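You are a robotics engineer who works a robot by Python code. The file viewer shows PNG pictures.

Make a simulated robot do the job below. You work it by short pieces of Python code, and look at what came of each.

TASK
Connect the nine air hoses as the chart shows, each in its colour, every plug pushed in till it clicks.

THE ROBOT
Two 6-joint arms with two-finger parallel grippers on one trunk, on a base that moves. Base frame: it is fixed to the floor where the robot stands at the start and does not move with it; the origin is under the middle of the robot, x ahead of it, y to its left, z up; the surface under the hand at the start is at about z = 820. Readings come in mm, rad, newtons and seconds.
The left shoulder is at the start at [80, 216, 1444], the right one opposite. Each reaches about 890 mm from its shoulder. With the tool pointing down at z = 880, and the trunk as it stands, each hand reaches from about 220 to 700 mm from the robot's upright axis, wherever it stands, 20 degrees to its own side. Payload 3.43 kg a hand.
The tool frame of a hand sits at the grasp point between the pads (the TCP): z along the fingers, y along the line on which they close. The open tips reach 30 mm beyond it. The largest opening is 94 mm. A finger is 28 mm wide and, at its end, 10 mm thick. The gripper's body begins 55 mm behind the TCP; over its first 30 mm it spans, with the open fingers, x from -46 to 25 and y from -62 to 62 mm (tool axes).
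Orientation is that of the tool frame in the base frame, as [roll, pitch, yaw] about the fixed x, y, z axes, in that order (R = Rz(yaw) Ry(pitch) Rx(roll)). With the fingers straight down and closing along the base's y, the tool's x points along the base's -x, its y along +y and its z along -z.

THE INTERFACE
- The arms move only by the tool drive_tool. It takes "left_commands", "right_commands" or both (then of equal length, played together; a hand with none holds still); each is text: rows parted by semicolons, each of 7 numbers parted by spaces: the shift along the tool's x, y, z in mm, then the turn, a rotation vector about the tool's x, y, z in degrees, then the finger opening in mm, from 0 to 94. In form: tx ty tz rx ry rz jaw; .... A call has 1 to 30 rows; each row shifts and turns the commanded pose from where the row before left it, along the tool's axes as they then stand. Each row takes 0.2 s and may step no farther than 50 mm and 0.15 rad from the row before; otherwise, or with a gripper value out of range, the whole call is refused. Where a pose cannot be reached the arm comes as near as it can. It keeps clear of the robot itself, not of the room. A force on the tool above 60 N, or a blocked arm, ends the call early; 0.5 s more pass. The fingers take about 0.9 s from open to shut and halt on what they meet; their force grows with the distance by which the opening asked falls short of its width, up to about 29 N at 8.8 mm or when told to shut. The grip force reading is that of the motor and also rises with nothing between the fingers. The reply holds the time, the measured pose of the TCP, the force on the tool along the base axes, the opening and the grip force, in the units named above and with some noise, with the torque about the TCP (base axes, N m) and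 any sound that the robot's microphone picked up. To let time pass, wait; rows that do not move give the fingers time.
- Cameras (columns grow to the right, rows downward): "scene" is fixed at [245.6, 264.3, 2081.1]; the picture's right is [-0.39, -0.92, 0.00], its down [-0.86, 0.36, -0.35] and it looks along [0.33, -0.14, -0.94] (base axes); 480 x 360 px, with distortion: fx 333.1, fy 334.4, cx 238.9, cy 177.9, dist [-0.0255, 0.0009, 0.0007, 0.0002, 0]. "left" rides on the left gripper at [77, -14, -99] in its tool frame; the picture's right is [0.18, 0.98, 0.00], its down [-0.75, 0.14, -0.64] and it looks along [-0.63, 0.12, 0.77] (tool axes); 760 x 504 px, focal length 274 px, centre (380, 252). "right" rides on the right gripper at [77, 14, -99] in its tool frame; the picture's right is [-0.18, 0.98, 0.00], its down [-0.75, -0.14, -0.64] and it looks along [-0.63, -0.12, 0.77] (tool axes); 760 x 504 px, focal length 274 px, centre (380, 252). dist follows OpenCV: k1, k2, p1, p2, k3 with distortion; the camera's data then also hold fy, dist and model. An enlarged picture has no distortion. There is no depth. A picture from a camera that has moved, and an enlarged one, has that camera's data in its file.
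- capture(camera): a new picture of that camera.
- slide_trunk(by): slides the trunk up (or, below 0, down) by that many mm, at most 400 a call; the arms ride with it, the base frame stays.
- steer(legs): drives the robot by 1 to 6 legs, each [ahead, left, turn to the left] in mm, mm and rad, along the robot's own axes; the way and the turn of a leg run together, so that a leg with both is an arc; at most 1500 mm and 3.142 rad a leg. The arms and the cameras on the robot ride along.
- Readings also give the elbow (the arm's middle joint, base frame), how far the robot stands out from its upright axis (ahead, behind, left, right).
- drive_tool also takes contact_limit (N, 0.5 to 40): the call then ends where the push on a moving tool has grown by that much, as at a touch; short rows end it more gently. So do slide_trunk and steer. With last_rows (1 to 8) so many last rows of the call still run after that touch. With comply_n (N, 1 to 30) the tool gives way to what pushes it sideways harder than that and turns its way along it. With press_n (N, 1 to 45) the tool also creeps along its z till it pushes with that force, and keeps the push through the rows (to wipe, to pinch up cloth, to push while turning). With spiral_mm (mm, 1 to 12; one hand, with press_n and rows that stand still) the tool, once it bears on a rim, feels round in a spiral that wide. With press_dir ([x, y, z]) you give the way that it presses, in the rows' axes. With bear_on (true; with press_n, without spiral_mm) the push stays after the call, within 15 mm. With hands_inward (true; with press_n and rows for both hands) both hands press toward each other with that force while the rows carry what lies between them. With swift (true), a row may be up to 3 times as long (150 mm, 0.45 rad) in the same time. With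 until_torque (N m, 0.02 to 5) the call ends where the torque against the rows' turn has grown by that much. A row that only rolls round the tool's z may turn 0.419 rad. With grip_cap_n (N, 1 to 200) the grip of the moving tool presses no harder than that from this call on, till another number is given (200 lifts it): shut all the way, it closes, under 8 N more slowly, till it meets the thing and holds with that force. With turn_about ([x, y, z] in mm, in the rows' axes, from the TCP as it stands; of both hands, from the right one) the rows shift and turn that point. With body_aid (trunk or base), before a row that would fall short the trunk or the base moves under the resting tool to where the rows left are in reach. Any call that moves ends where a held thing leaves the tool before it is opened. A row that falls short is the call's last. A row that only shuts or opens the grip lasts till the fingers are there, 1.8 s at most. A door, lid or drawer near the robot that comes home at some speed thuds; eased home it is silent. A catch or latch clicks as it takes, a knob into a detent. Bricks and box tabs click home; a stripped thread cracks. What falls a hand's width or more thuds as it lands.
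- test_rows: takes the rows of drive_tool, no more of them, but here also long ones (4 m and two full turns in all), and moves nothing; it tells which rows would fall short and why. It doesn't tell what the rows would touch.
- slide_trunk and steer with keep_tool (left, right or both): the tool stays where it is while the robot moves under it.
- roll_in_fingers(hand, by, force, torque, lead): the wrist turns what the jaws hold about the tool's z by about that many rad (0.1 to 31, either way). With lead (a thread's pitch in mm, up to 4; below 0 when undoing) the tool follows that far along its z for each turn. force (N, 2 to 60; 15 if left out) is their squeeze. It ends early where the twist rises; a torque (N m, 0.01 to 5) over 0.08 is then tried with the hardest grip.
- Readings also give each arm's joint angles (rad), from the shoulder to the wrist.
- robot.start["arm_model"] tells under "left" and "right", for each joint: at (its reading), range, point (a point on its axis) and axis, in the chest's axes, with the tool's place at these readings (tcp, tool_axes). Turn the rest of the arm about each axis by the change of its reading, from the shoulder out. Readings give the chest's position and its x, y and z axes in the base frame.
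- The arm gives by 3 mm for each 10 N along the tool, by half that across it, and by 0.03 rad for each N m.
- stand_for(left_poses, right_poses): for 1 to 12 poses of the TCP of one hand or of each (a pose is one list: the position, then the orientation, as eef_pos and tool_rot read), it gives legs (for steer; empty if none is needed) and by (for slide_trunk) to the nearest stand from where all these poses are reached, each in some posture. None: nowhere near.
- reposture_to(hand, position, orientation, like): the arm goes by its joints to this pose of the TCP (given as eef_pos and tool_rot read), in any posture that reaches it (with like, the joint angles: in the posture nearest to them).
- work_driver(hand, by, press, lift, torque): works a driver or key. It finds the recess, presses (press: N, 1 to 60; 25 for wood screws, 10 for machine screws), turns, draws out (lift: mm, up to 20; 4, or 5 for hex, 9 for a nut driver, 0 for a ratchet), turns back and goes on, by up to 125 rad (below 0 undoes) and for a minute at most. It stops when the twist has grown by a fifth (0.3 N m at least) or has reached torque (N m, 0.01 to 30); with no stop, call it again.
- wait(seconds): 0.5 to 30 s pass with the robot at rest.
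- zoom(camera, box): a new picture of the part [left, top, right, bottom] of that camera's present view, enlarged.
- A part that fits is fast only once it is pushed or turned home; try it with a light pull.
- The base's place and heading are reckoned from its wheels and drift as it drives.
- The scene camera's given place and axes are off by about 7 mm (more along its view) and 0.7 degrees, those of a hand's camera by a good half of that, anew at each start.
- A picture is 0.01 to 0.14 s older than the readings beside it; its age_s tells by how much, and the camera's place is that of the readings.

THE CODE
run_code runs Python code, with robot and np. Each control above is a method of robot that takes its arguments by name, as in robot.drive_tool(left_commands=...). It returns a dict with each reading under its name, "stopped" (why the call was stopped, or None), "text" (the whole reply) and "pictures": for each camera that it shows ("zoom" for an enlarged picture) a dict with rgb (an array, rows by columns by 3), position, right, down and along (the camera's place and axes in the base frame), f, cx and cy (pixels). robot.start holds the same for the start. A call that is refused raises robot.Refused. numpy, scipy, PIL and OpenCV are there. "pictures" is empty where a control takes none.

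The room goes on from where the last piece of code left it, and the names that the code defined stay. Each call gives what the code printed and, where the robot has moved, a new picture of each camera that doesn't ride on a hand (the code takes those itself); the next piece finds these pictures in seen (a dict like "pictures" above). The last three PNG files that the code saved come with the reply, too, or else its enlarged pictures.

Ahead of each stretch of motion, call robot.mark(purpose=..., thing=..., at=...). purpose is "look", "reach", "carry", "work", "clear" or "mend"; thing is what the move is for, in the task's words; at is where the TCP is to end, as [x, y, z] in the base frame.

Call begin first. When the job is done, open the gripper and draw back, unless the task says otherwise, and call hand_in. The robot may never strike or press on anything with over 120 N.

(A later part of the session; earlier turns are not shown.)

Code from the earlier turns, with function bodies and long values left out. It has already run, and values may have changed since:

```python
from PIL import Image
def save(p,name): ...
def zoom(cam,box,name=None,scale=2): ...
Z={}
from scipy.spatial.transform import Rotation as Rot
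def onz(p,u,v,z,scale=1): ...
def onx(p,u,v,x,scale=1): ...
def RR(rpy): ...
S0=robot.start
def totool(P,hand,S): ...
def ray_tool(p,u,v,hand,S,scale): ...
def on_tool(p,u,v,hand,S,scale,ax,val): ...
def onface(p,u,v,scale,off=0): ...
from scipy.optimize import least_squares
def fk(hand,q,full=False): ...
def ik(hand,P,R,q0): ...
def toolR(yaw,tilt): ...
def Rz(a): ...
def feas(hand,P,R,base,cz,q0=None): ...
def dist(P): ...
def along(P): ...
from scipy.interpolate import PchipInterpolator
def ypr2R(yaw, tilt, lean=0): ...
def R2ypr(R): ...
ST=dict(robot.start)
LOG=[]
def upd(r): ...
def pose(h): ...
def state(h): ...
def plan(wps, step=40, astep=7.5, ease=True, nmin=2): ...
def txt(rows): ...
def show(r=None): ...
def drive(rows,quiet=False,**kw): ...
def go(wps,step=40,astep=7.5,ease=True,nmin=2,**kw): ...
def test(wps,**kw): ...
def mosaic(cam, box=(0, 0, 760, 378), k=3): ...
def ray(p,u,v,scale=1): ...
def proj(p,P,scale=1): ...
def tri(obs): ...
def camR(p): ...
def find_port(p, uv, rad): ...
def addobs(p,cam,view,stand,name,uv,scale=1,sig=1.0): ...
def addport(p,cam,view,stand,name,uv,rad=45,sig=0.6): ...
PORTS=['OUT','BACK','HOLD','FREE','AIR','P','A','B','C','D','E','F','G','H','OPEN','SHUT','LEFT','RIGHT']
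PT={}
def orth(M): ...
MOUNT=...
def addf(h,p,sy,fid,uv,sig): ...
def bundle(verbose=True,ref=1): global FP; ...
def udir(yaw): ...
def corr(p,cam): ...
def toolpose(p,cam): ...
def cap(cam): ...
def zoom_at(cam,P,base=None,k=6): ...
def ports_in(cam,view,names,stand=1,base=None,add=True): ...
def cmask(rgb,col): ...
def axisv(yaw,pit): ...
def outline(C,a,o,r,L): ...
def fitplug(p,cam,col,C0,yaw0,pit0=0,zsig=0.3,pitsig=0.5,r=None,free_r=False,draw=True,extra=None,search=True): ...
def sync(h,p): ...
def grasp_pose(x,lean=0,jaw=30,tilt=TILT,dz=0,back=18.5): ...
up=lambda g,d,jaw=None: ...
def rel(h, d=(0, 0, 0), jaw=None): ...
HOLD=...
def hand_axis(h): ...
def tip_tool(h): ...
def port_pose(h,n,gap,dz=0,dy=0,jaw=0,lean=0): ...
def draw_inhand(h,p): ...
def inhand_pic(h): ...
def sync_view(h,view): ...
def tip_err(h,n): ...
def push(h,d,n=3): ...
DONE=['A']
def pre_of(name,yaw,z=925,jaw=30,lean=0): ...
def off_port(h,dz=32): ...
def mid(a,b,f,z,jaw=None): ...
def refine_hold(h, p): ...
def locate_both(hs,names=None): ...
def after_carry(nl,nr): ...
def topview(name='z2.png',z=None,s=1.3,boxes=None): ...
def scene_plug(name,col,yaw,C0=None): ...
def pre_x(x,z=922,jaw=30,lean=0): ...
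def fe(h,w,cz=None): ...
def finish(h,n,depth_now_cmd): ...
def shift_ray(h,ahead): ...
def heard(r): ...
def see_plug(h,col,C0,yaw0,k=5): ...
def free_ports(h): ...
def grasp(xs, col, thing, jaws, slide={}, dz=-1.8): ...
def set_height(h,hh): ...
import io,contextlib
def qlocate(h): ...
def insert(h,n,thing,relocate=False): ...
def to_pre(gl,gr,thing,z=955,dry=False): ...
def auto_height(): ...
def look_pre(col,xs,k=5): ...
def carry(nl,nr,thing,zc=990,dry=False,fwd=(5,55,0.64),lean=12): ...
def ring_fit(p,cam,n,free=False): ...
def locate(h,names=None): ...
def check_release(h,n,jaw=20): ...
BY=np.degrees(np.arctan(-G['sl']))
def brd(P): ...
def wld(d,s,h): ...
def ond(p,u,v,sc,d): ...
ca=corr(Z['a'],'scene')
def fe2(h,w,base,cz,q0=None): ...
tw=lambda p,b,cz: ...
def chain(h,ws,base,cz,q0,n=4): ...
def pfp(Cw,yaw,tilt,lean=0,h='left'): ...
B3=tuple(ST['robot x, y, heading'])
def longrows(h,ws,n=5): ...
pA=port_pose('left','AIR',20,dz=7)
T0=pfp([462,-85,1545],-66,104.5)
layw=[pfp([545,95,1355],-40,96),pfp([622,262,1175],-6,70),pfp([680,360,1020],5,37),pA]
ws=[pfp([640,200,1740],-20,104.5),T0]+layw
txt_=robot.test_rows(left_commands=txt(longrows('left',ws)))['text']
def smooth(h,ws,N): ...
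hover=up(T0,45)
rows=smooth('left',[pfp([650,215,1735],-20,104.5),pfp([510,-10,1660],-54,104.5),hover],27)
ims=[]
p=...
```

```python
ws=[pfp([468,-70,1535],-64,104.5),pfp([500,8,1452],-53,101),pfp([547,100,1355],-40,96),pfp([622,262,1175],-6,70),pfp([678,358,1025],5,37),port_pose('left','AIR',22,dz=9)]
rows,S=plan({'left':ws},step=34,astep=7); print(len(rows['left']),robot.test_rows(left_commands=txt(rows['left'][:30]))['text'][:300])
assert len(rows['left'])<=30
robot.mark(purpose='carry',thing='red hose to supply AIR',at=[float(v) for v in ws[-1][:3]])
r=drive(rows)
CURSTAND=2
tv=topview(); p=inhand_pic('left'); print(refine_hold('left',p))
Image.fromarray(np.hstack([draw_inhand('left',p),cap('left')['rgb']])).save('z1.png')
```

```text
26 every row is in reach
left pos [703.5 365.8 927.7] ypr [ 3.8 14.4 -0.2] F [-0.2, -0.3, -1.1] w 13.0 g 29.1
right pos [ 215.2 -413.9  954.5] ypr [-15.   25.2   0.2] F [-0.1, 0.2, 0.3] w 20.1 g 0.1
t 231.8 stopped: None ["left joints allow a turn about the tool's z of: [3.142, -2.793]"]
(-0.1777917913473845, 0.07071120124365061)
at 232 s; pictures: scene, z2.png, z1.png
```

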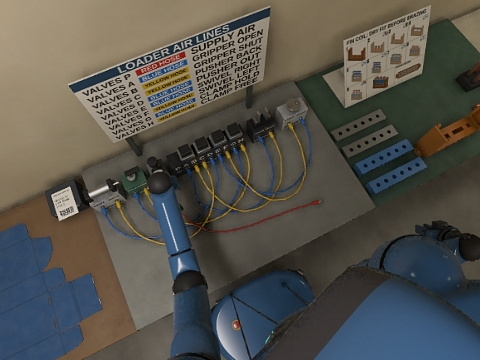

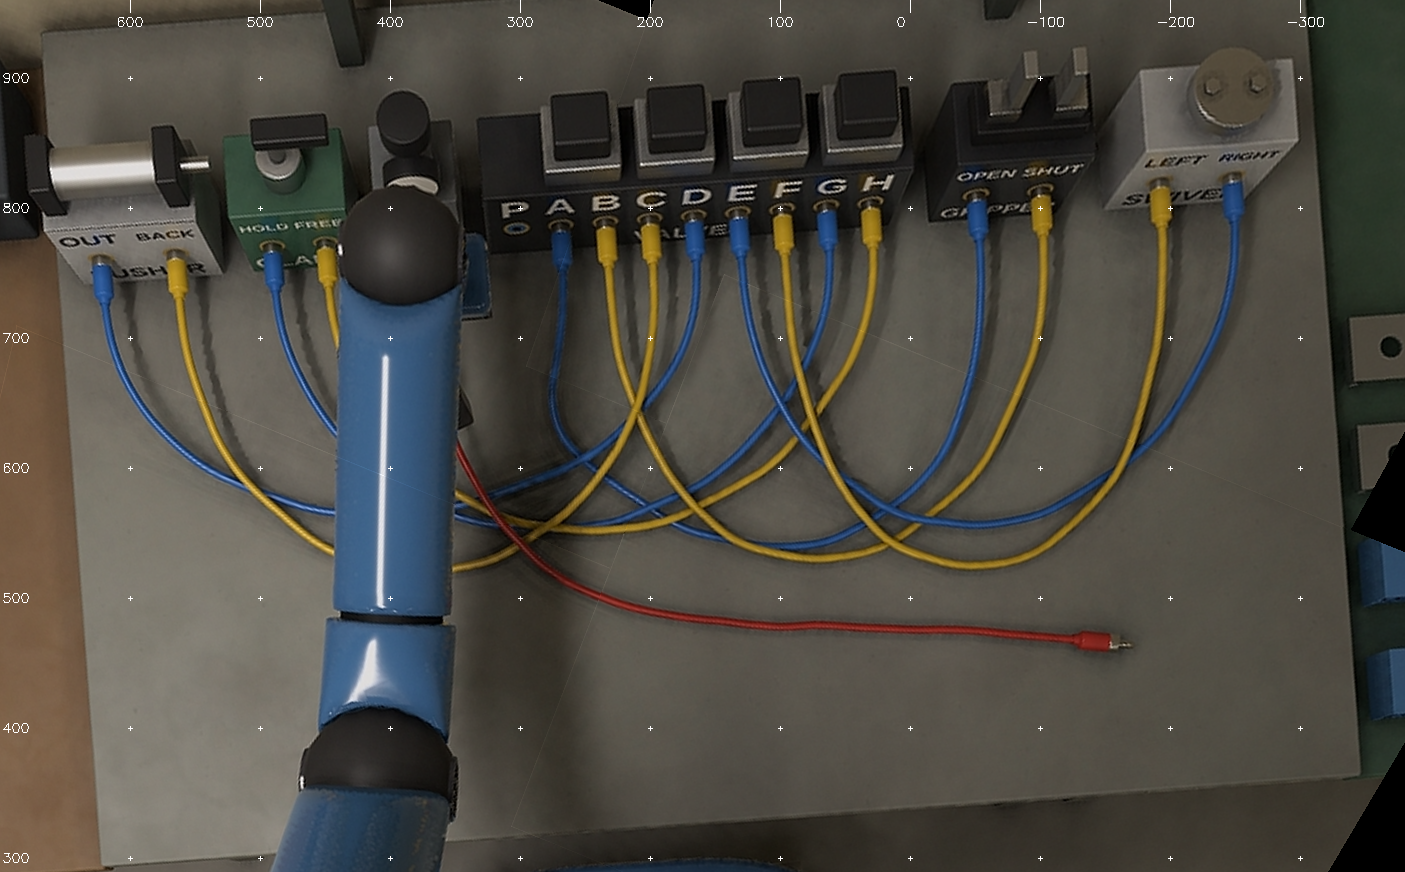

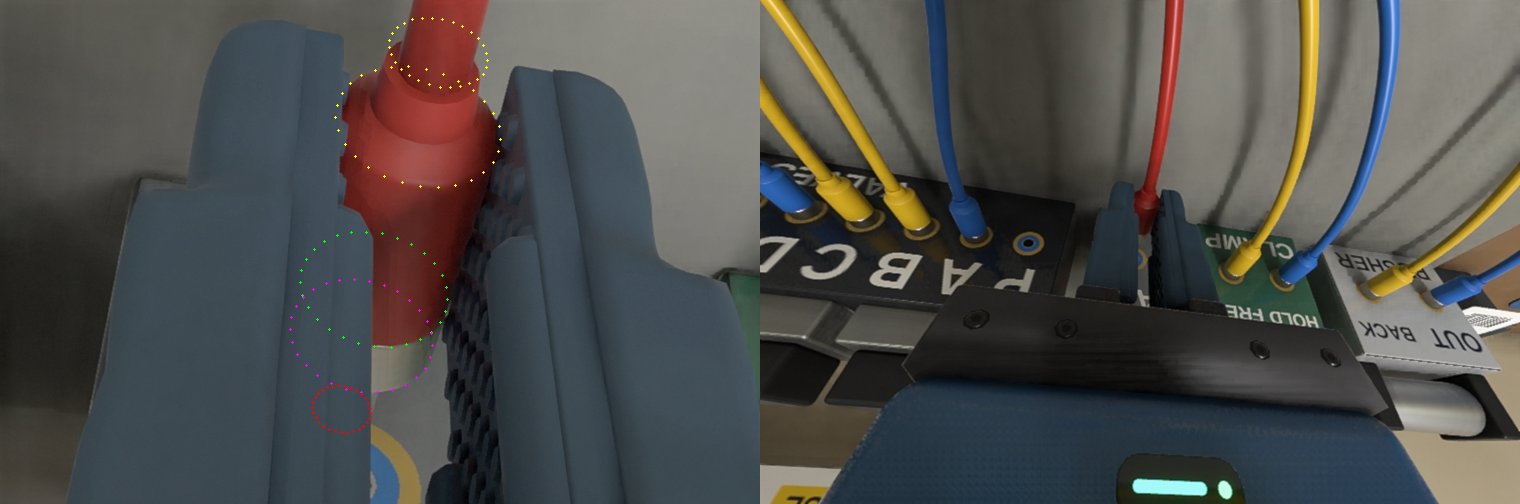

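```python
ODO=np.zeros(3)
def upd(r):
    for k,v in r.items():
        if k!='pictures': ST[k]=(np.array(v)+ODO).tolist() if k.endswith('_eef_pos') else v
    return r
def pnp(h):
    base=cap(h); P0_,R0_=toolpose(base,h); mp,mR=MOUNT[h]; x=np.r_[ODO,0,0,0.]; zs={}
    def campose(p,x):
        q=dict(p); R=Rot.from_rotvec(x[3:]/1000).as_matrix()@R0_; q['position']=P0_+x[:3]+R@mp; q['right'],q['down'],q['along']=(R@mR).T; return q
    c=corr(campose(base,x),h)
    for n in PORTS:
        q=PT[n]-c['position']
        if q@c['along']<40 or np.linalg.norm(q)>340: continue
        u,v=proj(c,PT[n])
        if 15<u<745 and 10<v<315: zs[n]=zoom_at(h,PT[n],base)
    for it in range(3):
        ob=[]
        for n,p in zs.items():
            q=campose(p,x); r=ring_fit(q,h,n)
            if r is not None and r[3]>=3: ob.append((n,p,proj(corr(q,h),r[0]),1.5 if r[2]>55 else 2.5 if r[3]>8 else 4))
        def f(x): return np.r_[np.concatenate([(proj(corr(campose(p,x),h),PT[n])-uv)/s for n,p,uv,s in ob]),(x-np.r_[ODO,0,0,0])/[4,4,1.2,1.5,1.5,5]]
        s=least_squares(f,x,loss='soft_l1',f_scale=2); x=s.x
    print(h,'pnp',x.round(1),[o[0] for o in ob],'rms %.2f'%np.sqrt(np.mean(s.fun[:-6]**2))); sync(h,campose(base,x)); return x
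x=pnp('left'); ODO=np.r_[x[:2]*0.8,0]; print(tip_err('left','AIR'))
def qlocate(h):
    with contextlib.redirect_stdout(io.StringIO()): pnp(h)
for dd in (0,3,6): print('gauge',dd,[brd(ond(ca,*c,2,dd)).round(0).tolist() for c in [(748,259),(701,276),(795,243),(738,236),(757,283)]])
print('gauge back top',[brd(ond(ca,727,208,2,dd)).round(0).tolist() for dd in (14,17,20)])
ch=corr(Z['hand'],'scene')
for c in [(178,342),(215,297),(280,272),(188,358)]: print(c,[on_tool(ch,*c,'right',S0,2,0,xx).round(0).tolist() for xx in (-46,-55)])
zoom('scene',[130,150,180,195],'z1.png')
```

```text
left pnp [-0.2  0.6 -0.3  1.4  0.1  1.2] ['OUT', 'BACK', 'HOLD', 'FREE', 'AIR', 'P', 'A', 'B', 'C', 'D'] rms 0.14
[-22.   -2.8   6.1]
gauge 0 [[0.0, 70.0, 120.0], [-0.0, 89.0, 123.0], [0.0, 52.0, 116.0], [-0.0, 69.0, 142.0], [-0.0, 72.0, 97.0]]
gauge 3 [[3.0, 71.0, 113.0], [3.0, 89.0, 117.0], [3.0, 53.0, 109.0], [3.0, 69.0, 135.0], [3.0, 73.0, 90.0]]
gauge 6 [[6.0, 71.0, 107.0], [6.0, 90.0, 110.0], [6.0, 53.0, 103.0], [6.0, 70.0, 129.0], [6.0, 73.0, 84.0]]
gauge back top [[14.0, 69.0, 138.0], [17.0, 69.0, 132.0], [20.0, 70.0, 126.0]]
(178, 342) [[-46.0, 13.0, -61.0], [-55.0, -6.0, -34.0]]
(215, 297) [[-46.0, 13.0, -95.0], [-55.0, -5.0, -68.0]]
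(280, 272) [[-46.0, -14.0, -95.0], [-55.0, -33.0, -68.0]]
(188, 358) [[-46.0, -3.0, -39.0], [-55.0, -22.0, -10.0]]
at 232 s; pictures: z1.png
```

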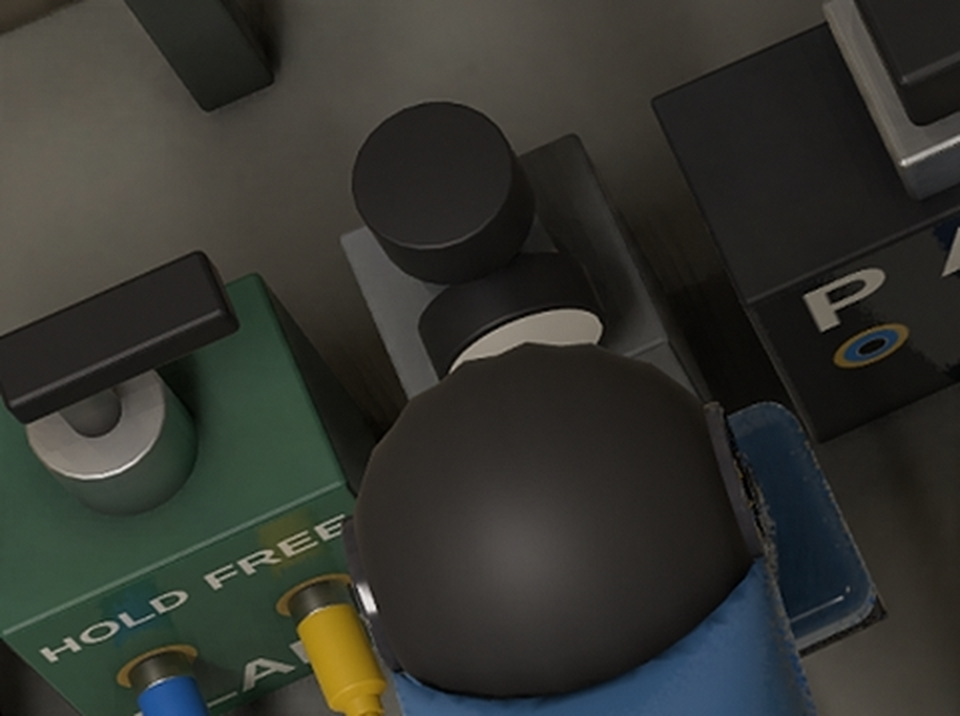

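```python
XT={'left':0.9,'right':0.0}
def port_pose(h,n,gap,dz=0,dy=0,jaw=0,lean=0):
    t=HOLD[h]['tilt']+XT[h]; R=ypr2R(BY,t,lean); P=PT[n]-gap*udir(BY)+dy*udir(BY+90)+[0,0,dz]-R@tip_tool(h)
    return [*P,BY,t,lean,jaw]
ok=insert('left','AIR','red hose plug into supply AIR'); print(ok,DONE)
if ok:
    tv=topview(); b,_=scene_plug('red2','red',-95,(467,-152))
```

```text
left AIR start [-22.   -2.8   6.1]
  entry [ 3.8  2.1 -0.1] [-4.2, -0.6, 2.1] None []
  home [11.5 -0.2  0.6] [-16.2, -0.9, 4.8] None ['heard: snap']
left AIR pull 12.3 N, depth 11.5 -> 11.2 None []
True ['A', 'OPEN', 'OUT', 'D', 'HOLD', 'G', 'FREE', 'H', 'B', 'SHUT', 'BACK', 'C', 'E', 'RIGHT', 'F', 'LEFT', 'AIR']
red2 [ 466.1 -147.2  857.9  -93.3] err 0.2 0.59
at 237 s; pictures: scene, z2.png
```

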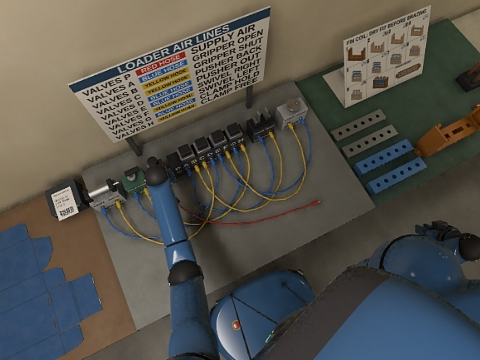

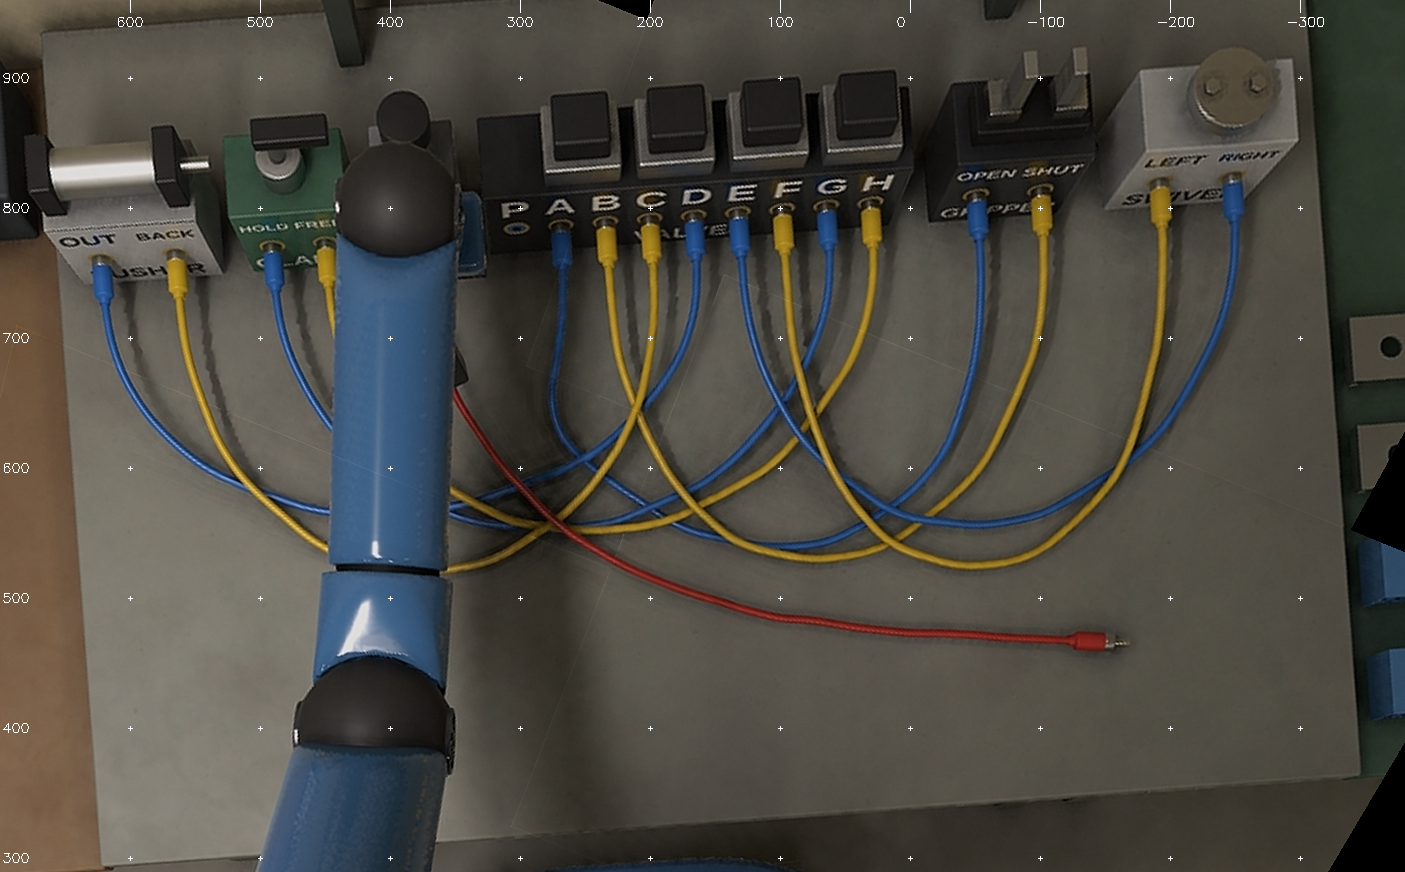

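```python
gr=pre_x(b,jaw=26,lean=3,z=950); sR=state('right'); a=off_port('left')
restL=[570,610,1030,15,28,0,94]
w={'left':[a,[660,450,1005,8,21,0,55],restL],'right':[mid(sR,gr,0.12,956),mid(sR,gr,0.55,958),gr]}
w['right'][1][5]=6
for h in w: print(h,[fe(h,v) for v in w[h]])
test(w)
robot.mark(purpose='reach',thing='red hose plug for valves P',at=[float(v) for v in gr[:3]])
r=go(w)
r=upd(robot.slide_trunk(by=-29)); show(r); print(ST['chest position'])
X=look_pre('red',{'right':b},k=4)
print(fe2('right',[*port_pose('right','P',-20)],tuple(ST['robot x, y, heading']),ST['chest position'][2]))
```

```text
left ['0/0.45', '0/0.27', '0/0.27']
right ['0/0.17', '0/0.19', '0/0.04']
12 right hand would fall short: row 5, 6, 7, 8, 9, 10, 11, 12 (row 5: the arm would meet the robot's body; short by 33.0 mm and 0.122 rad; another posture of the arm reaches the last pose; with body_aid the robot looks for a place from which the rows are in reach)
left pos [685.3 414.7 993.4] ypr [ 6.2 18.3 -0.1] F [0.0, -0.9, -0.6] w 41.1 g 0.0
right pos [ 297.3 -321.2  957.8] ypr [-40.3  22.4   3.6] F [-0.1, -0.6, 0.0] w 22.9 g 0.1
t 239.1 stopped: None ["right hand out of reach, approached as far as the arm can: row 5 (row 5: the arm would meet the robot's body; short by 33.0 mm and 0.122 rad)", "left joints allow a turn about the tool's z of: [2.967, -2.793]", "right joints allow a turn about the tool's z of: [3.491, -2.443]"]
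left pos [685.2 416.2 965.7] ypr [ 6.2 18.4 -0.1] F [0.0, -0.7, -0.6] w 41.1 g 0.1
right pos [ 295.5 -319.9  930.5] ypr [-40.3  22.4   3.6] F [0.7, 0.7, 0.3] w 22.9 g 0.1
t 240.2 stopped: None []
[75.7, 174.1, 1368.4]
right cam-vs-reading [ 0.7  0.1 -1.1]
right plug [-480.5  439.4  857.5  -93.3] hand z 930.0
(array([-0.5,  0.9,  0. ,  0.6, -0.1, -1.2,  0.5]), np.float64(2.8793255052386844e-11), np.float64(0.5696447386668217))
at 240 s; pictures: scene, z1.png
```

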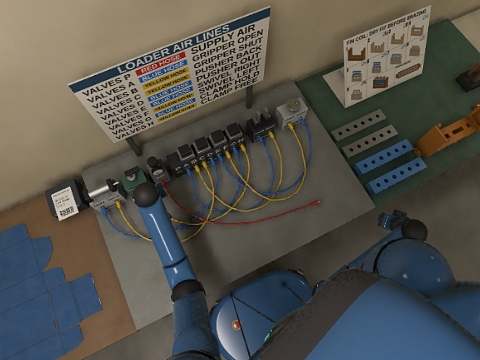

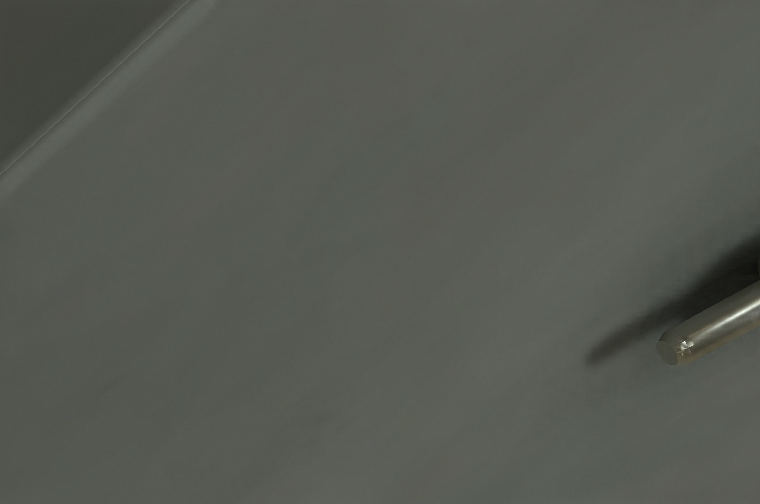

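```python
def ok_rows(rows):
    t=robot.test_rows(**{h+'_commands':txt(v[:30]) for h,v in rows.items()})['text']; print(len(next(iter(rows.values()))),t[:300]); return t.startswith('every row')
gr=pre_x(b,jaw=26,lean=3,z=922); sL=state('left'); restL=[570,610,1005,15,28,0,94]
w={'left':[mid(sL,restL,0.5,995),restL],'right':[[420,-275,932,-62,20,4,25],gr]}
print([fe('right',v) for v in w['right']],[fe('left',v) for v in w['left']])
rows,S=plan(w)
if ok_rows(rows):
    robot.mark(purpose='reach',thing='red hose plug for valves P',at=[float(v) for v in gr[:3]])
    r=drive(rows); X=look_pre('red',{'right':b},k=4)
```

```text
['0/0.29', '0/0.04'] ['0/0.23', '0/0.26']
9 right hand would fall short: row 1, 2, 3, 4, 5, 6, 7, 8, 9 (row 1: the arm would meet the robot's body; short by 24.0 mm and 0.052 rad; another posture of the arm reaches the last pose; with body_aid the robot looks for a place from which the rows are in reach)
at 240 s; pictures: scene
```

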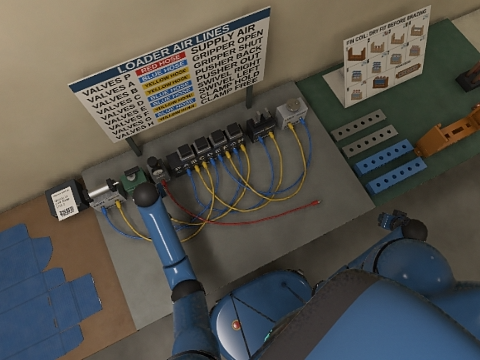

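```python
print(ST['right_joint angles'],ST['right_elbow']); Bn=tuple(ST['robot x, y, heading']); cz=ST['chest position'][2]
chain('right',[list(state('right'))]+w['right'],Bn,cz,ST['right_joint angles'],n=2)
for wp in ([[400,-345,932,-48,20,3,24],[470,-250,930,-72,18,4,25]],[[390,-330,930,-45,17,0,24],[465,-240,928,-70,17,3,25]],[[420,-380,932,-50,20,3,24],[490,-260,930,-75,18,4,25]]):
    w2={'right':wp+[gr]}; rows,S=plan(w2); ok_rows(rows); chain('right',[list(state('right'))]+w2['right'],Bn,cz,ST['right_joint angles'],n=1)
```

```text
[1.388, -0.239, 0.0, 2.283, 0.278, -1.744, -0.52] [156.3, 12.5, 1009.3]
0.00 [296.0, -320.0, 930.0, -40.0, 22.0, 4.0] [1.38, -0.25, 2.29, 0.27, -1.74, -0.51] e 0 m 0.27 elbow [  69. -163. -360.] wrist [ 127. -457. -249.]
1.00 [420.0, -275.0, 932.0, -62.0, 20.0, 4.0] [0.77, -0.16, 2.23, -0.06, -1.72, 0.36] e 0 m 0.29 elbow [  64. -201. -363.] wrist [ 277. -407. -244.]
2.00 [467.0, -129.0, 922.0, -93.0, 17.0, 3.0] [0.16, -0.11, 2.16, -0.32, -1.97, 1.4] e 0 m 0.04 elbow [  76. -215. -364.] wrist [ 371. -261. -251.]
10 every row is in reach
0.00 [296.0, -320.0, 930.0, -40.0, 22.0, 4.0] [1.38, -0.25, 2.29, 0.27, -1.74, -0.51] e 0 m 0.27 elbow [  69. -163. -360.] wrist [ 127. -457. -249.]
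1.00 [400.0, -345.0, 932.0, -48.0, 20.0, 3.0] [1.03, -0.05, 2.12, 0.09, -1.73, -0.09] e 0 m 0.28 elbow [  89. -232. -364.] wrist [ 243. -485. -244.]
2.00 [470.0, -250.0, 930.0, -72.0, 18.0, 4.0] [0.58, -0.06, 2.13, -0.16, -1.79, 0.69] e 0 m 0.22 elbow [  92. -224. -364.] wrist [ 341. -385. -244.]
3.00 [467.0, -129.0, 922.0, -93.0, 17.0, 3.0] [0.16, -0.11, 2.16, -0.32, -1.97, 1.4] e 0 m 0.04 elbow [  76. -215. -364.] wrist [ 371. -261. -251.]
11 every row is in reach
0.00 [296.0, -320.0, 930.0, -40.0, 22.0, 4.0] [1.38, -0.25, 2.29, 0.27, -1.74, -0.51] e 0 m 0.27 elbow [  69. -163. -360.] wrist [ 127. -457. -249.]
1.00 [390.0, -330.0, 930.0, -45.0, 17.0, 0.0] [1.0, -0.07, 2.15, 0.05, -1.78, -0.14] e 0 m 0.22 elbow [  86. -225. -364.] wrist [ 246. -474. -242.]
2.00 [465.0, -240.0, 928.0, -70.0, 17.0, 3.0] [0.56, -0.08, 2.15, -0.16, -1.81, 0.67] e 0 m 0.20 elbow [  88. -221. -364.] wrist [ 339. -378. -245.]
3.00 [467.0, -129.0, 922.0, -93.0, 17.0, 3.0] [0.16, -0.11, 2.16, -0.32, -1.97, 1.4] e 0 m 0.04 elbow [  76. -215. -364.] wrist [ 371. -261. -251.]
12 every row is in reach
0.00 [296.0, -320.0, 930.0, -40.0, 22.0, 4.0] [1.38, -0.25, 2.29, 0.27, -1.74, -0.51] e 0 m 0.27 elbow [  69. -163. -360.] wrist [ 127. -457. -249.]
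1.00 [420.0, -380.0, 932.0, -50.0, 20.0, 3.0] [1.03, 0.05, 2.0, 0.08, -1.71, -0.06] e 0 m 0.29 elbow [ 109. -264. -360.] wrist [ 263. -520. -244.]
2.00 [490.0, -260.0, 930.0, -75.0, 18.0, 4.0] [0.56, 0.0, 2.06, -0.18, -1.79, 0.75] e 0 m 0.22 elbow [ 112. -236. -362.] wrist [ 363. -395. -244.]
3.00 [467.0, -129.0, 922.0, -93.0, 17.0, 3.0] [0.16, -0.11, 2.16, -0.32, -1.97, 1.4] e 0 m 0.04 elbow [  76. -215. -364.] wrist [ 371. -261. -251.]
at 240 s; pictures: scene
```

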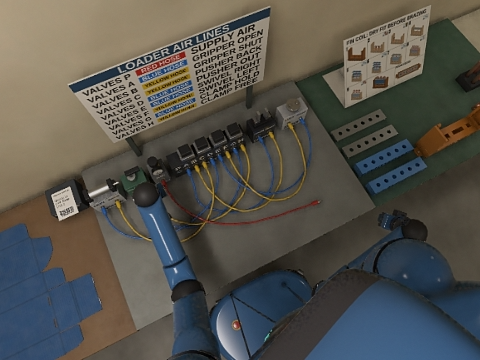

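```python
w={'left':[mid(sL,restL,0.35,988),mid(sL,restL,0.75,1002),restL],'right':[[385,-324,955,-45,21,3,24],[462,-238,948,-70,19,5,25],gr]}
print([fe('right',v) for v in w['right']],[fe('left',v) for v in w['left']])
rows,S=plan(w)
if ok_rows(rows):
    robot.mark(purpose='reach',thing='red hose plug for valves P',at=[float(v) for v in gr[:3]])
    r=drive(rows); X=look_pre('red',{'right':b},k=4)
```

```text
['0/0.21', '0/0.19', '0/0.04'] ['0/0.24', '0/0.24', '0/0.26']
11 every row is in reach
left pos [ 569.8  608.3 1003.7] ypr [15.3 28.2  0.1] F [-0.5, 0.7, -0.5] w 93.8 g 0.0
right pos [ 467.6 -129.   919.1] ypr [-93.4  17.    2.7] F [0.5, -0.9, 0.2] w 25.7 g 0.1
t 243.6 stopped: None ["left joints allow a turn about the tool's z of: [2.793, -3.142]", "right joints allow a turn about the tool's z of: [1.571, -4.363]"]
right cam-vs-reading [ 0.9 -0.5  1.7]
right plug [ 465.1 -145.9  857.4  -93.1] hand z 919.9
at 244 s; pictures: scene, z1.png
```

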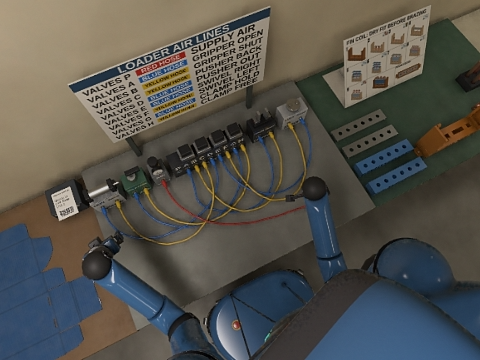

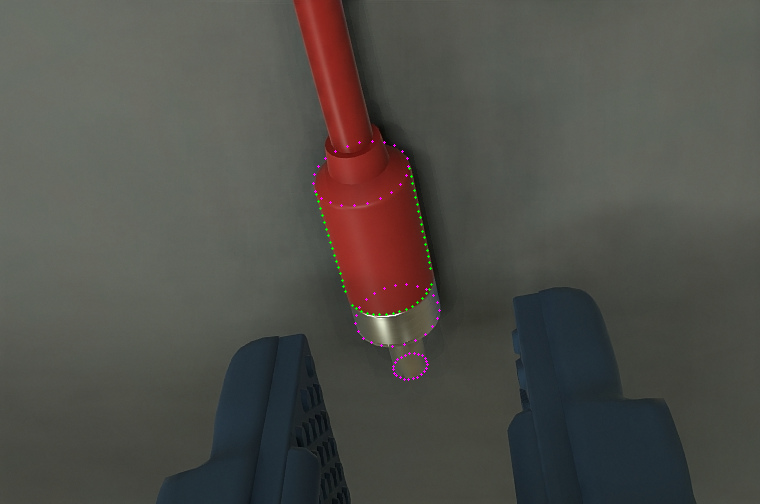

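```python
r=grasp(X,'red','red hose plug for valves P',{'right':24},dz=-2.2)
set_height('right',25.9 if ST['right_ft_force'][2]>1.5 else 26.4)
s=state('right'); pP=port_pose('right','P',20,dz=8)
w={'right':[[s[0]+8,s[1]+8,s[2]+35,s[3]+4,17,5,0],[555,-45,975,-55,17,10,0],[645,135,985,-10,17,3,0],[688,288,958,5,17,0,0],pP]}
print([fe('right',v) for v in w['right']]); rows,S=plan(w,step=38)
if ST['right_gripper_width']>11 and ST['right_gripper_width']<14.5 and ok_rows(rows):
    robot.mark(purpose='carry',thing='red hose plug to valves P',at=[float(v) for v in pP[:3]])
    r=drive(rows); pnp('right'); print(tip_err('right','P')); p=inhand_pic('right'); print(refine_hold('right',p))
    Image.fromarray(np.hstack([draw_inhand('right',p),cap('right')['rgb']])).save('z1.png'); tv=topview()
```

```text
left pos [ 569.6  608.5 1003.9] ypr [15.2 28.2 -0. ] F [-0.3, -0.2, -0.8] w 93.8 g 0.0
right pos [ 464.3 -126.6  881.6] ypr [-93.  17.  -0.] F [-2.3, 0.5, 5.7] w 12.9 g 29.2
t 245.7 stopped: None ["right joints allow a turn about the tool's z of: [1.571, -4.363]"]
right axial fix -2.09 (sd 0.05) [-10.6  -0.   28.6]
right hold [-10.3   0.   30.2] ahead of TCP 18.7
['0/0.10', '0/0.10', '0/0.16', '0/0.42', '0/0.57']
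18 every row is in reach
left pos [ 570.   608.4 1003.6] ypr [15.3 28.2  0.1] F [0.6, -0.9, 0.4] w 93.8 g 0.2
right pos [711.3 296.9 929.2] ypr [ 4.4 17.   0. ] F [0.6, -1.0, 0.6] w 12.9 g 29.3
t 249.9 stopped: None ["right joints allow a turn about the tool's z of: [2.443, -3.491]"]
right pnp [ 0.7 -1.5 -0.7 -0.7  0.   2.7] ['HOLD', 'FREE', 'AIR', 'P', 'B', 'C', 'D', 'E', 'F', 'H'] rms 0.17
[-18.9  -2.1   8.1]
(0.1592163315715878, 0.05991015317067399)
at 250 s; pictures: scene, z1.png, z2.png
```

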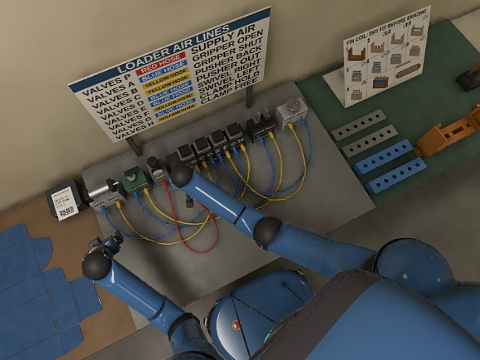

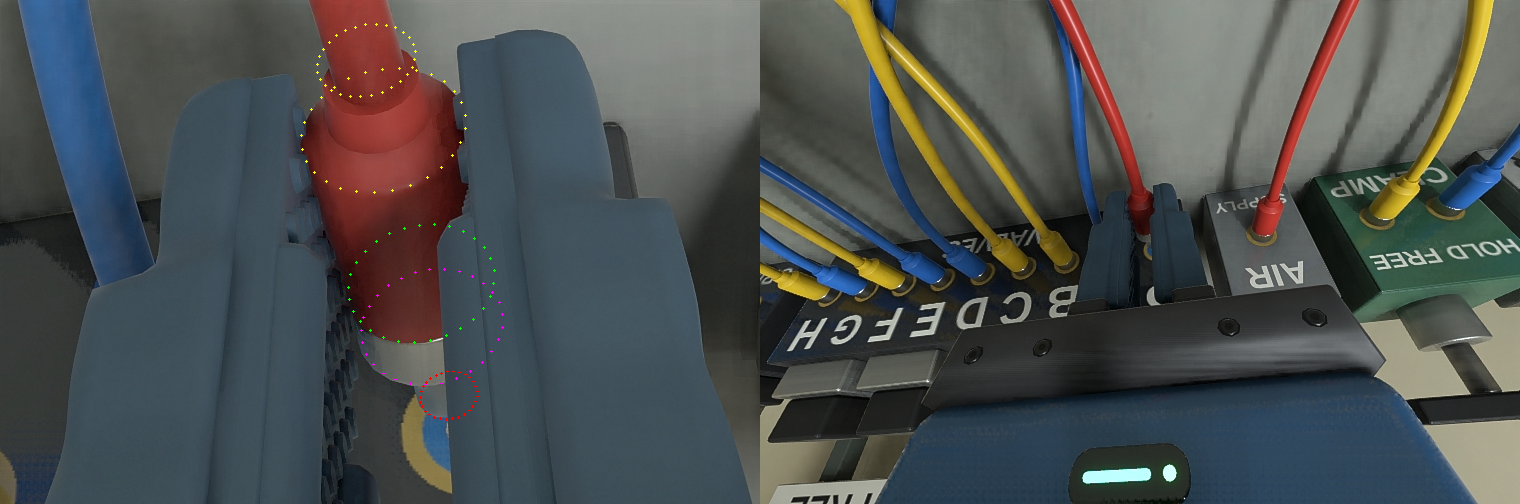

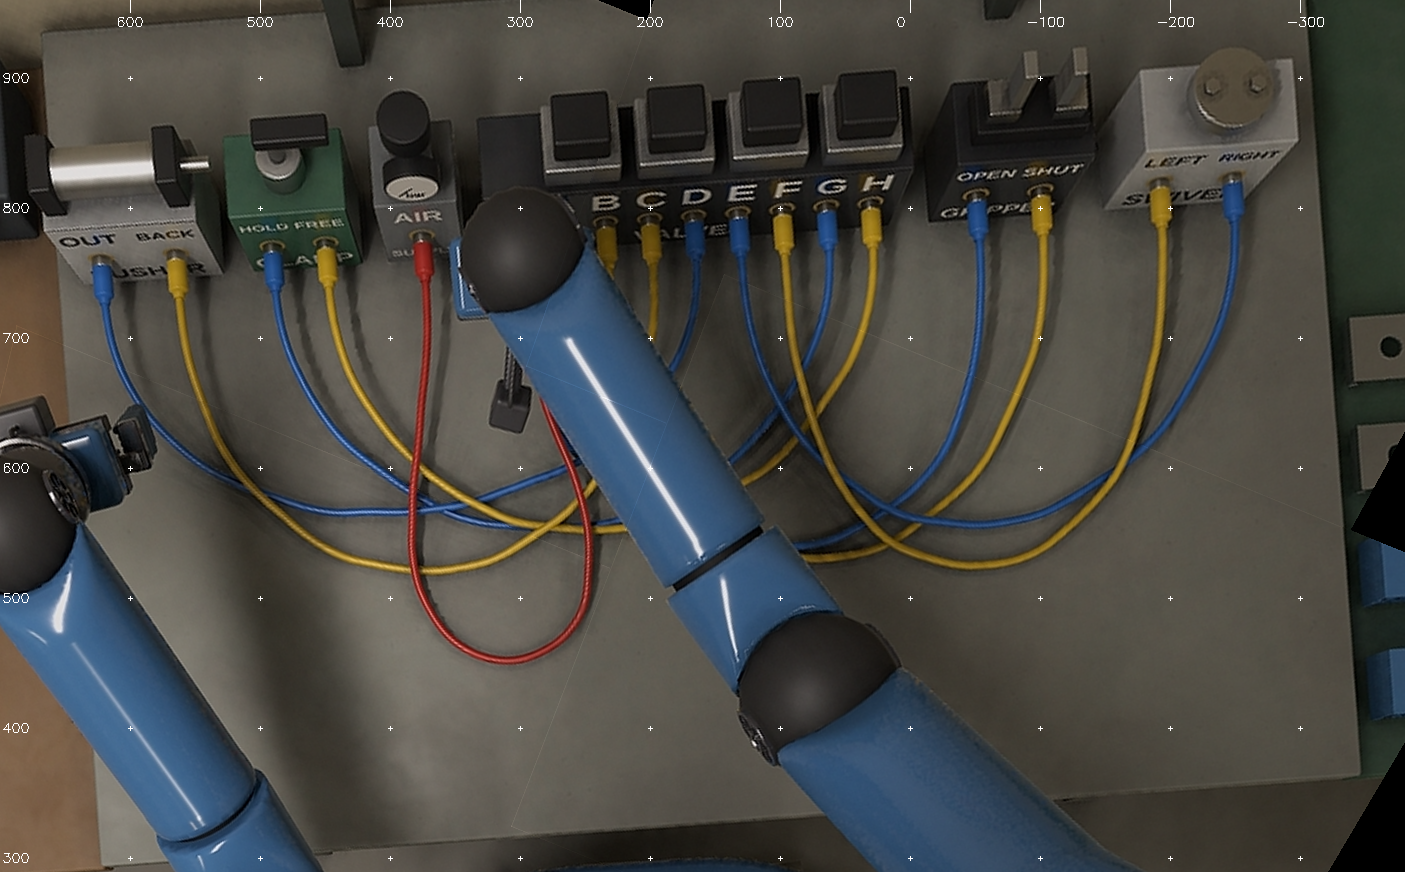

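```python
ok=insert('right','P','red hose plug into valves P'); print(ok,len(DONE))
if ok:
    restR=[590,10,1005,8,30,0,94]; a=off_port('right')
    w={'right':[a,[665,200,995,6,23,0,55],restR]}; print([fe('right',v) for v in w['right']]); rows,S=plan(w)
    if ok_rows(rows):
        robot.mark(purpose='clear',thing='red hose plug in valves P',at=restR[:3]); r=drive(rows)
        tv=topview(); Image.fromarray(np.hstack([cap('left')['rgb'][::-1,::-1],cap('right')['rgb'][::-1,::-1]])).save('z1.png')
```

```text
right P start [-18.9  -2.1   8.1]
  entry [4.9 0.4 0.3] [-6.3, -0.2, 0.8] None []
  home [11.9  0.2  0.2] [-17.7, -1.8, 2.8] None ['heard: snap']
right P pull 11.9 N, depth 11.9 -> 11.6 None []
True 18
['0/0.57', '0/0.28', '0/0.27']
11 every row is in reach
left pos [ 568.7  608.  1002.2] ypr [15.1 28.4 -0.1] F [0.5, 0.6, 0.6] w 93.8 g 0.1
right pos [ 590.4   10.  1005.6] ypr [ 7.9 29.9 -0.1] F [0.9, -0.8, -0.1] w 91.8 g 0.0
t 257.9 stopped: None ["right joints allow a turn about the tool's z of: [2.967, -2.967]"]
at 258 s; pictures: scene, z2.png, z1.png
```

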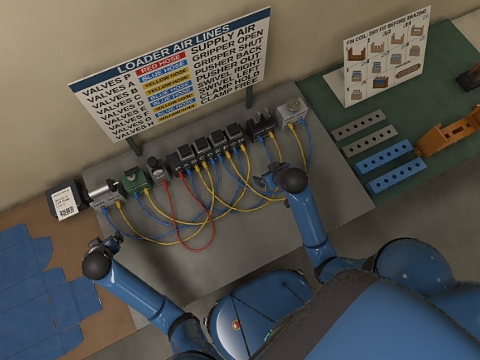

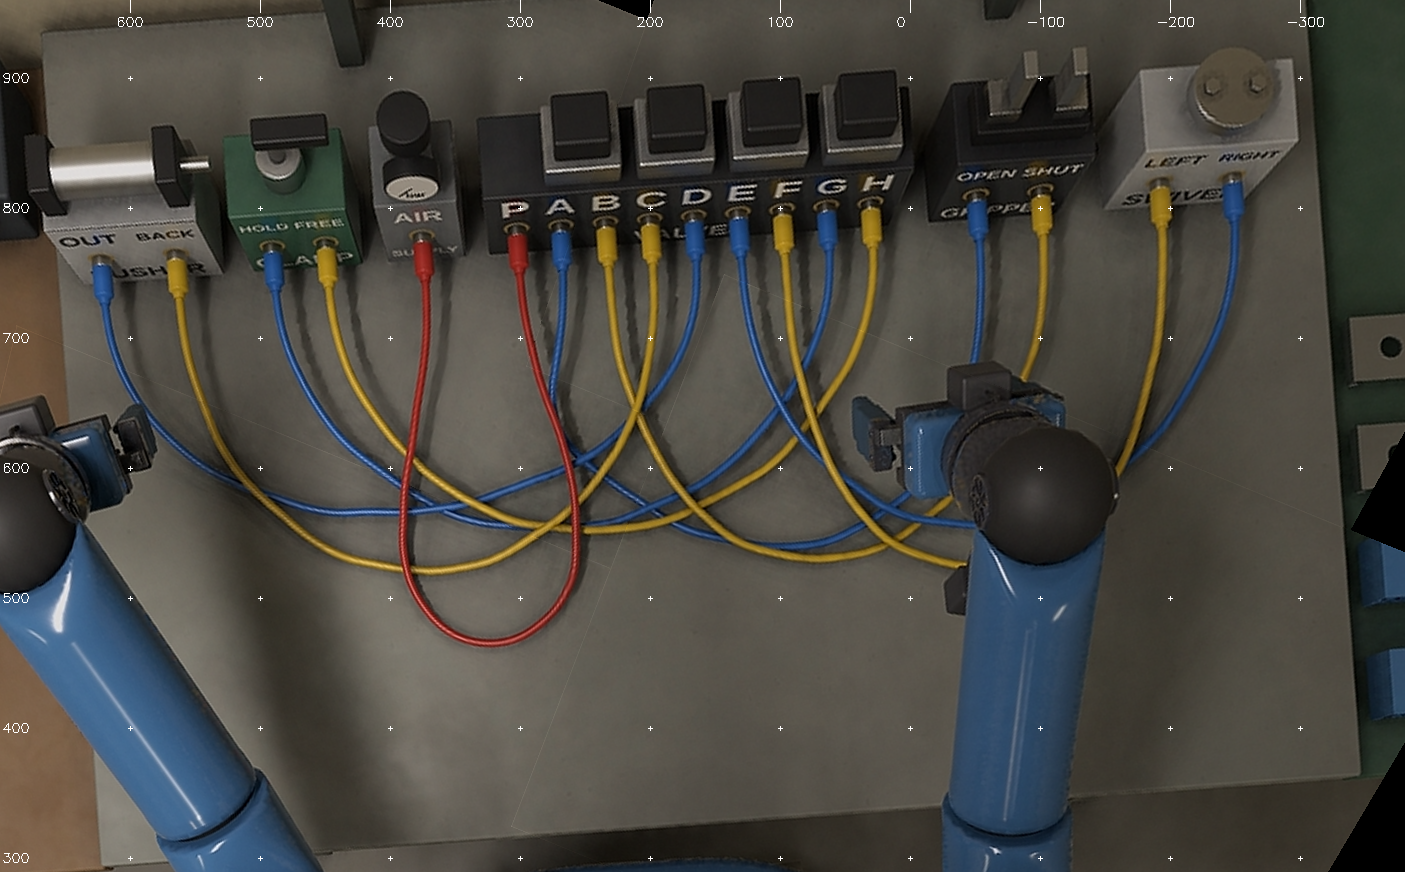

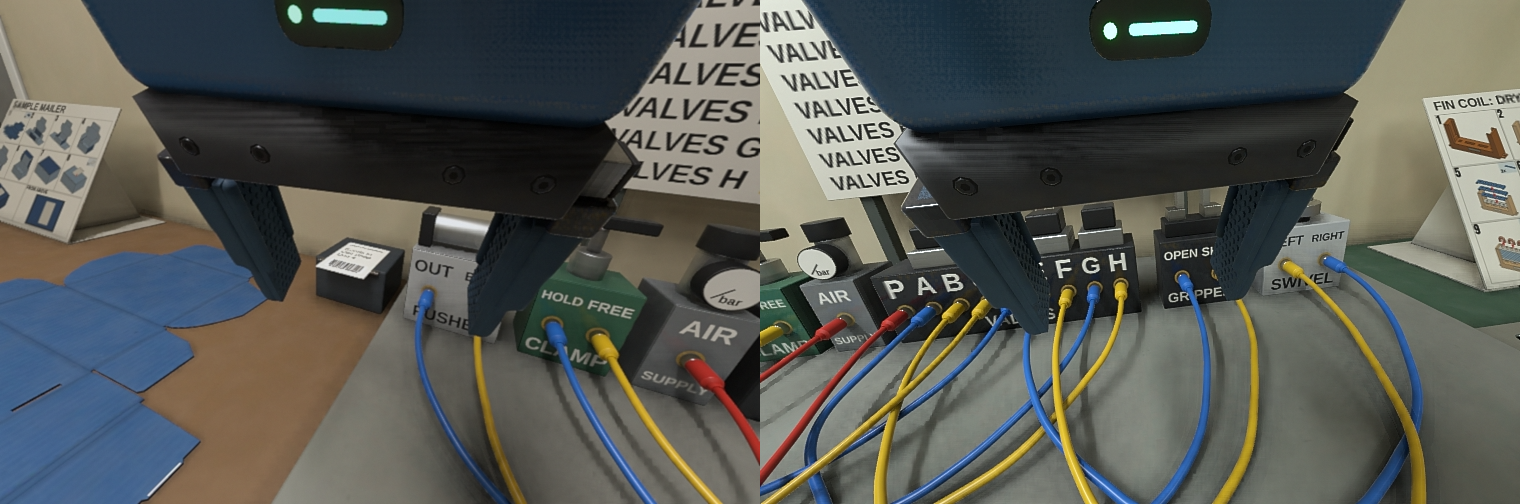

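```python
ims=[np.asarray(zoom('scene',b)['rgb']) for b in ([92,175,152,220],[140,155,200,200],[195,135,255,180],[250,108,310,153])]
Image.fromarray(np.vstack([np.hstack(ims[:2]),np.hstack(ims[2:])])).resize((1440,1076),Image.LANCZOS).save('z1.png')
print(sum('snap' in t for t in LOG),[l for t in LOG for l in t.split('\n') if 'heard' in l and 'snap' not in l])
```

```text
18 []
at 258 s; pictures: z1.png
```

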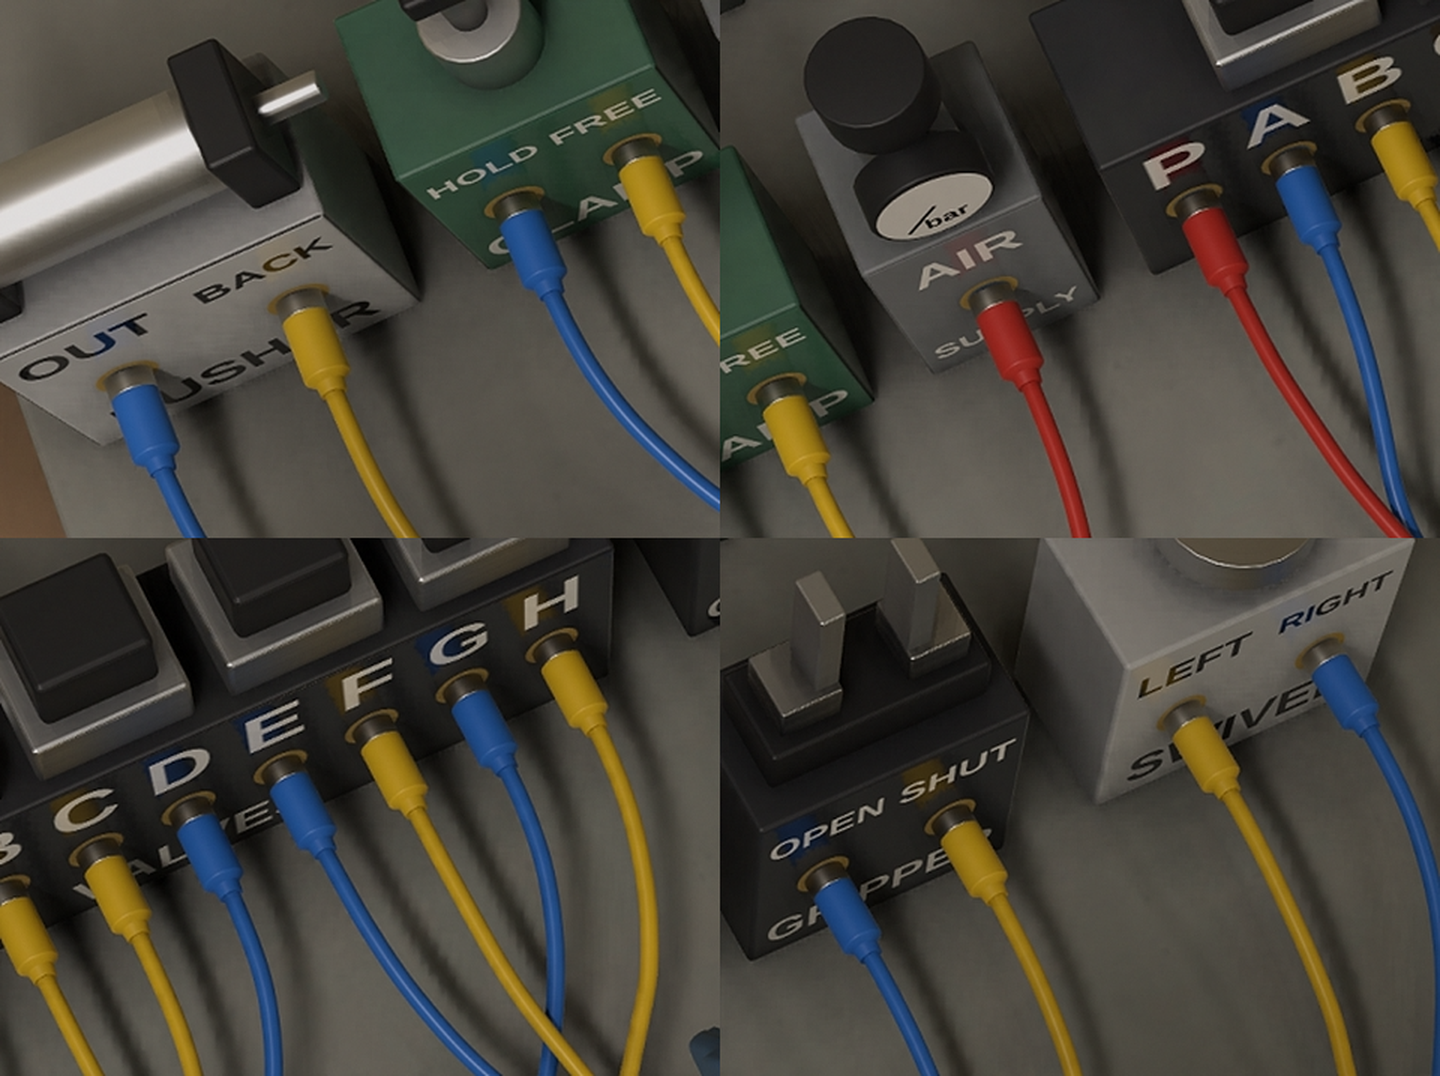

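Request:
hand_in()

```text
Handed in.
```

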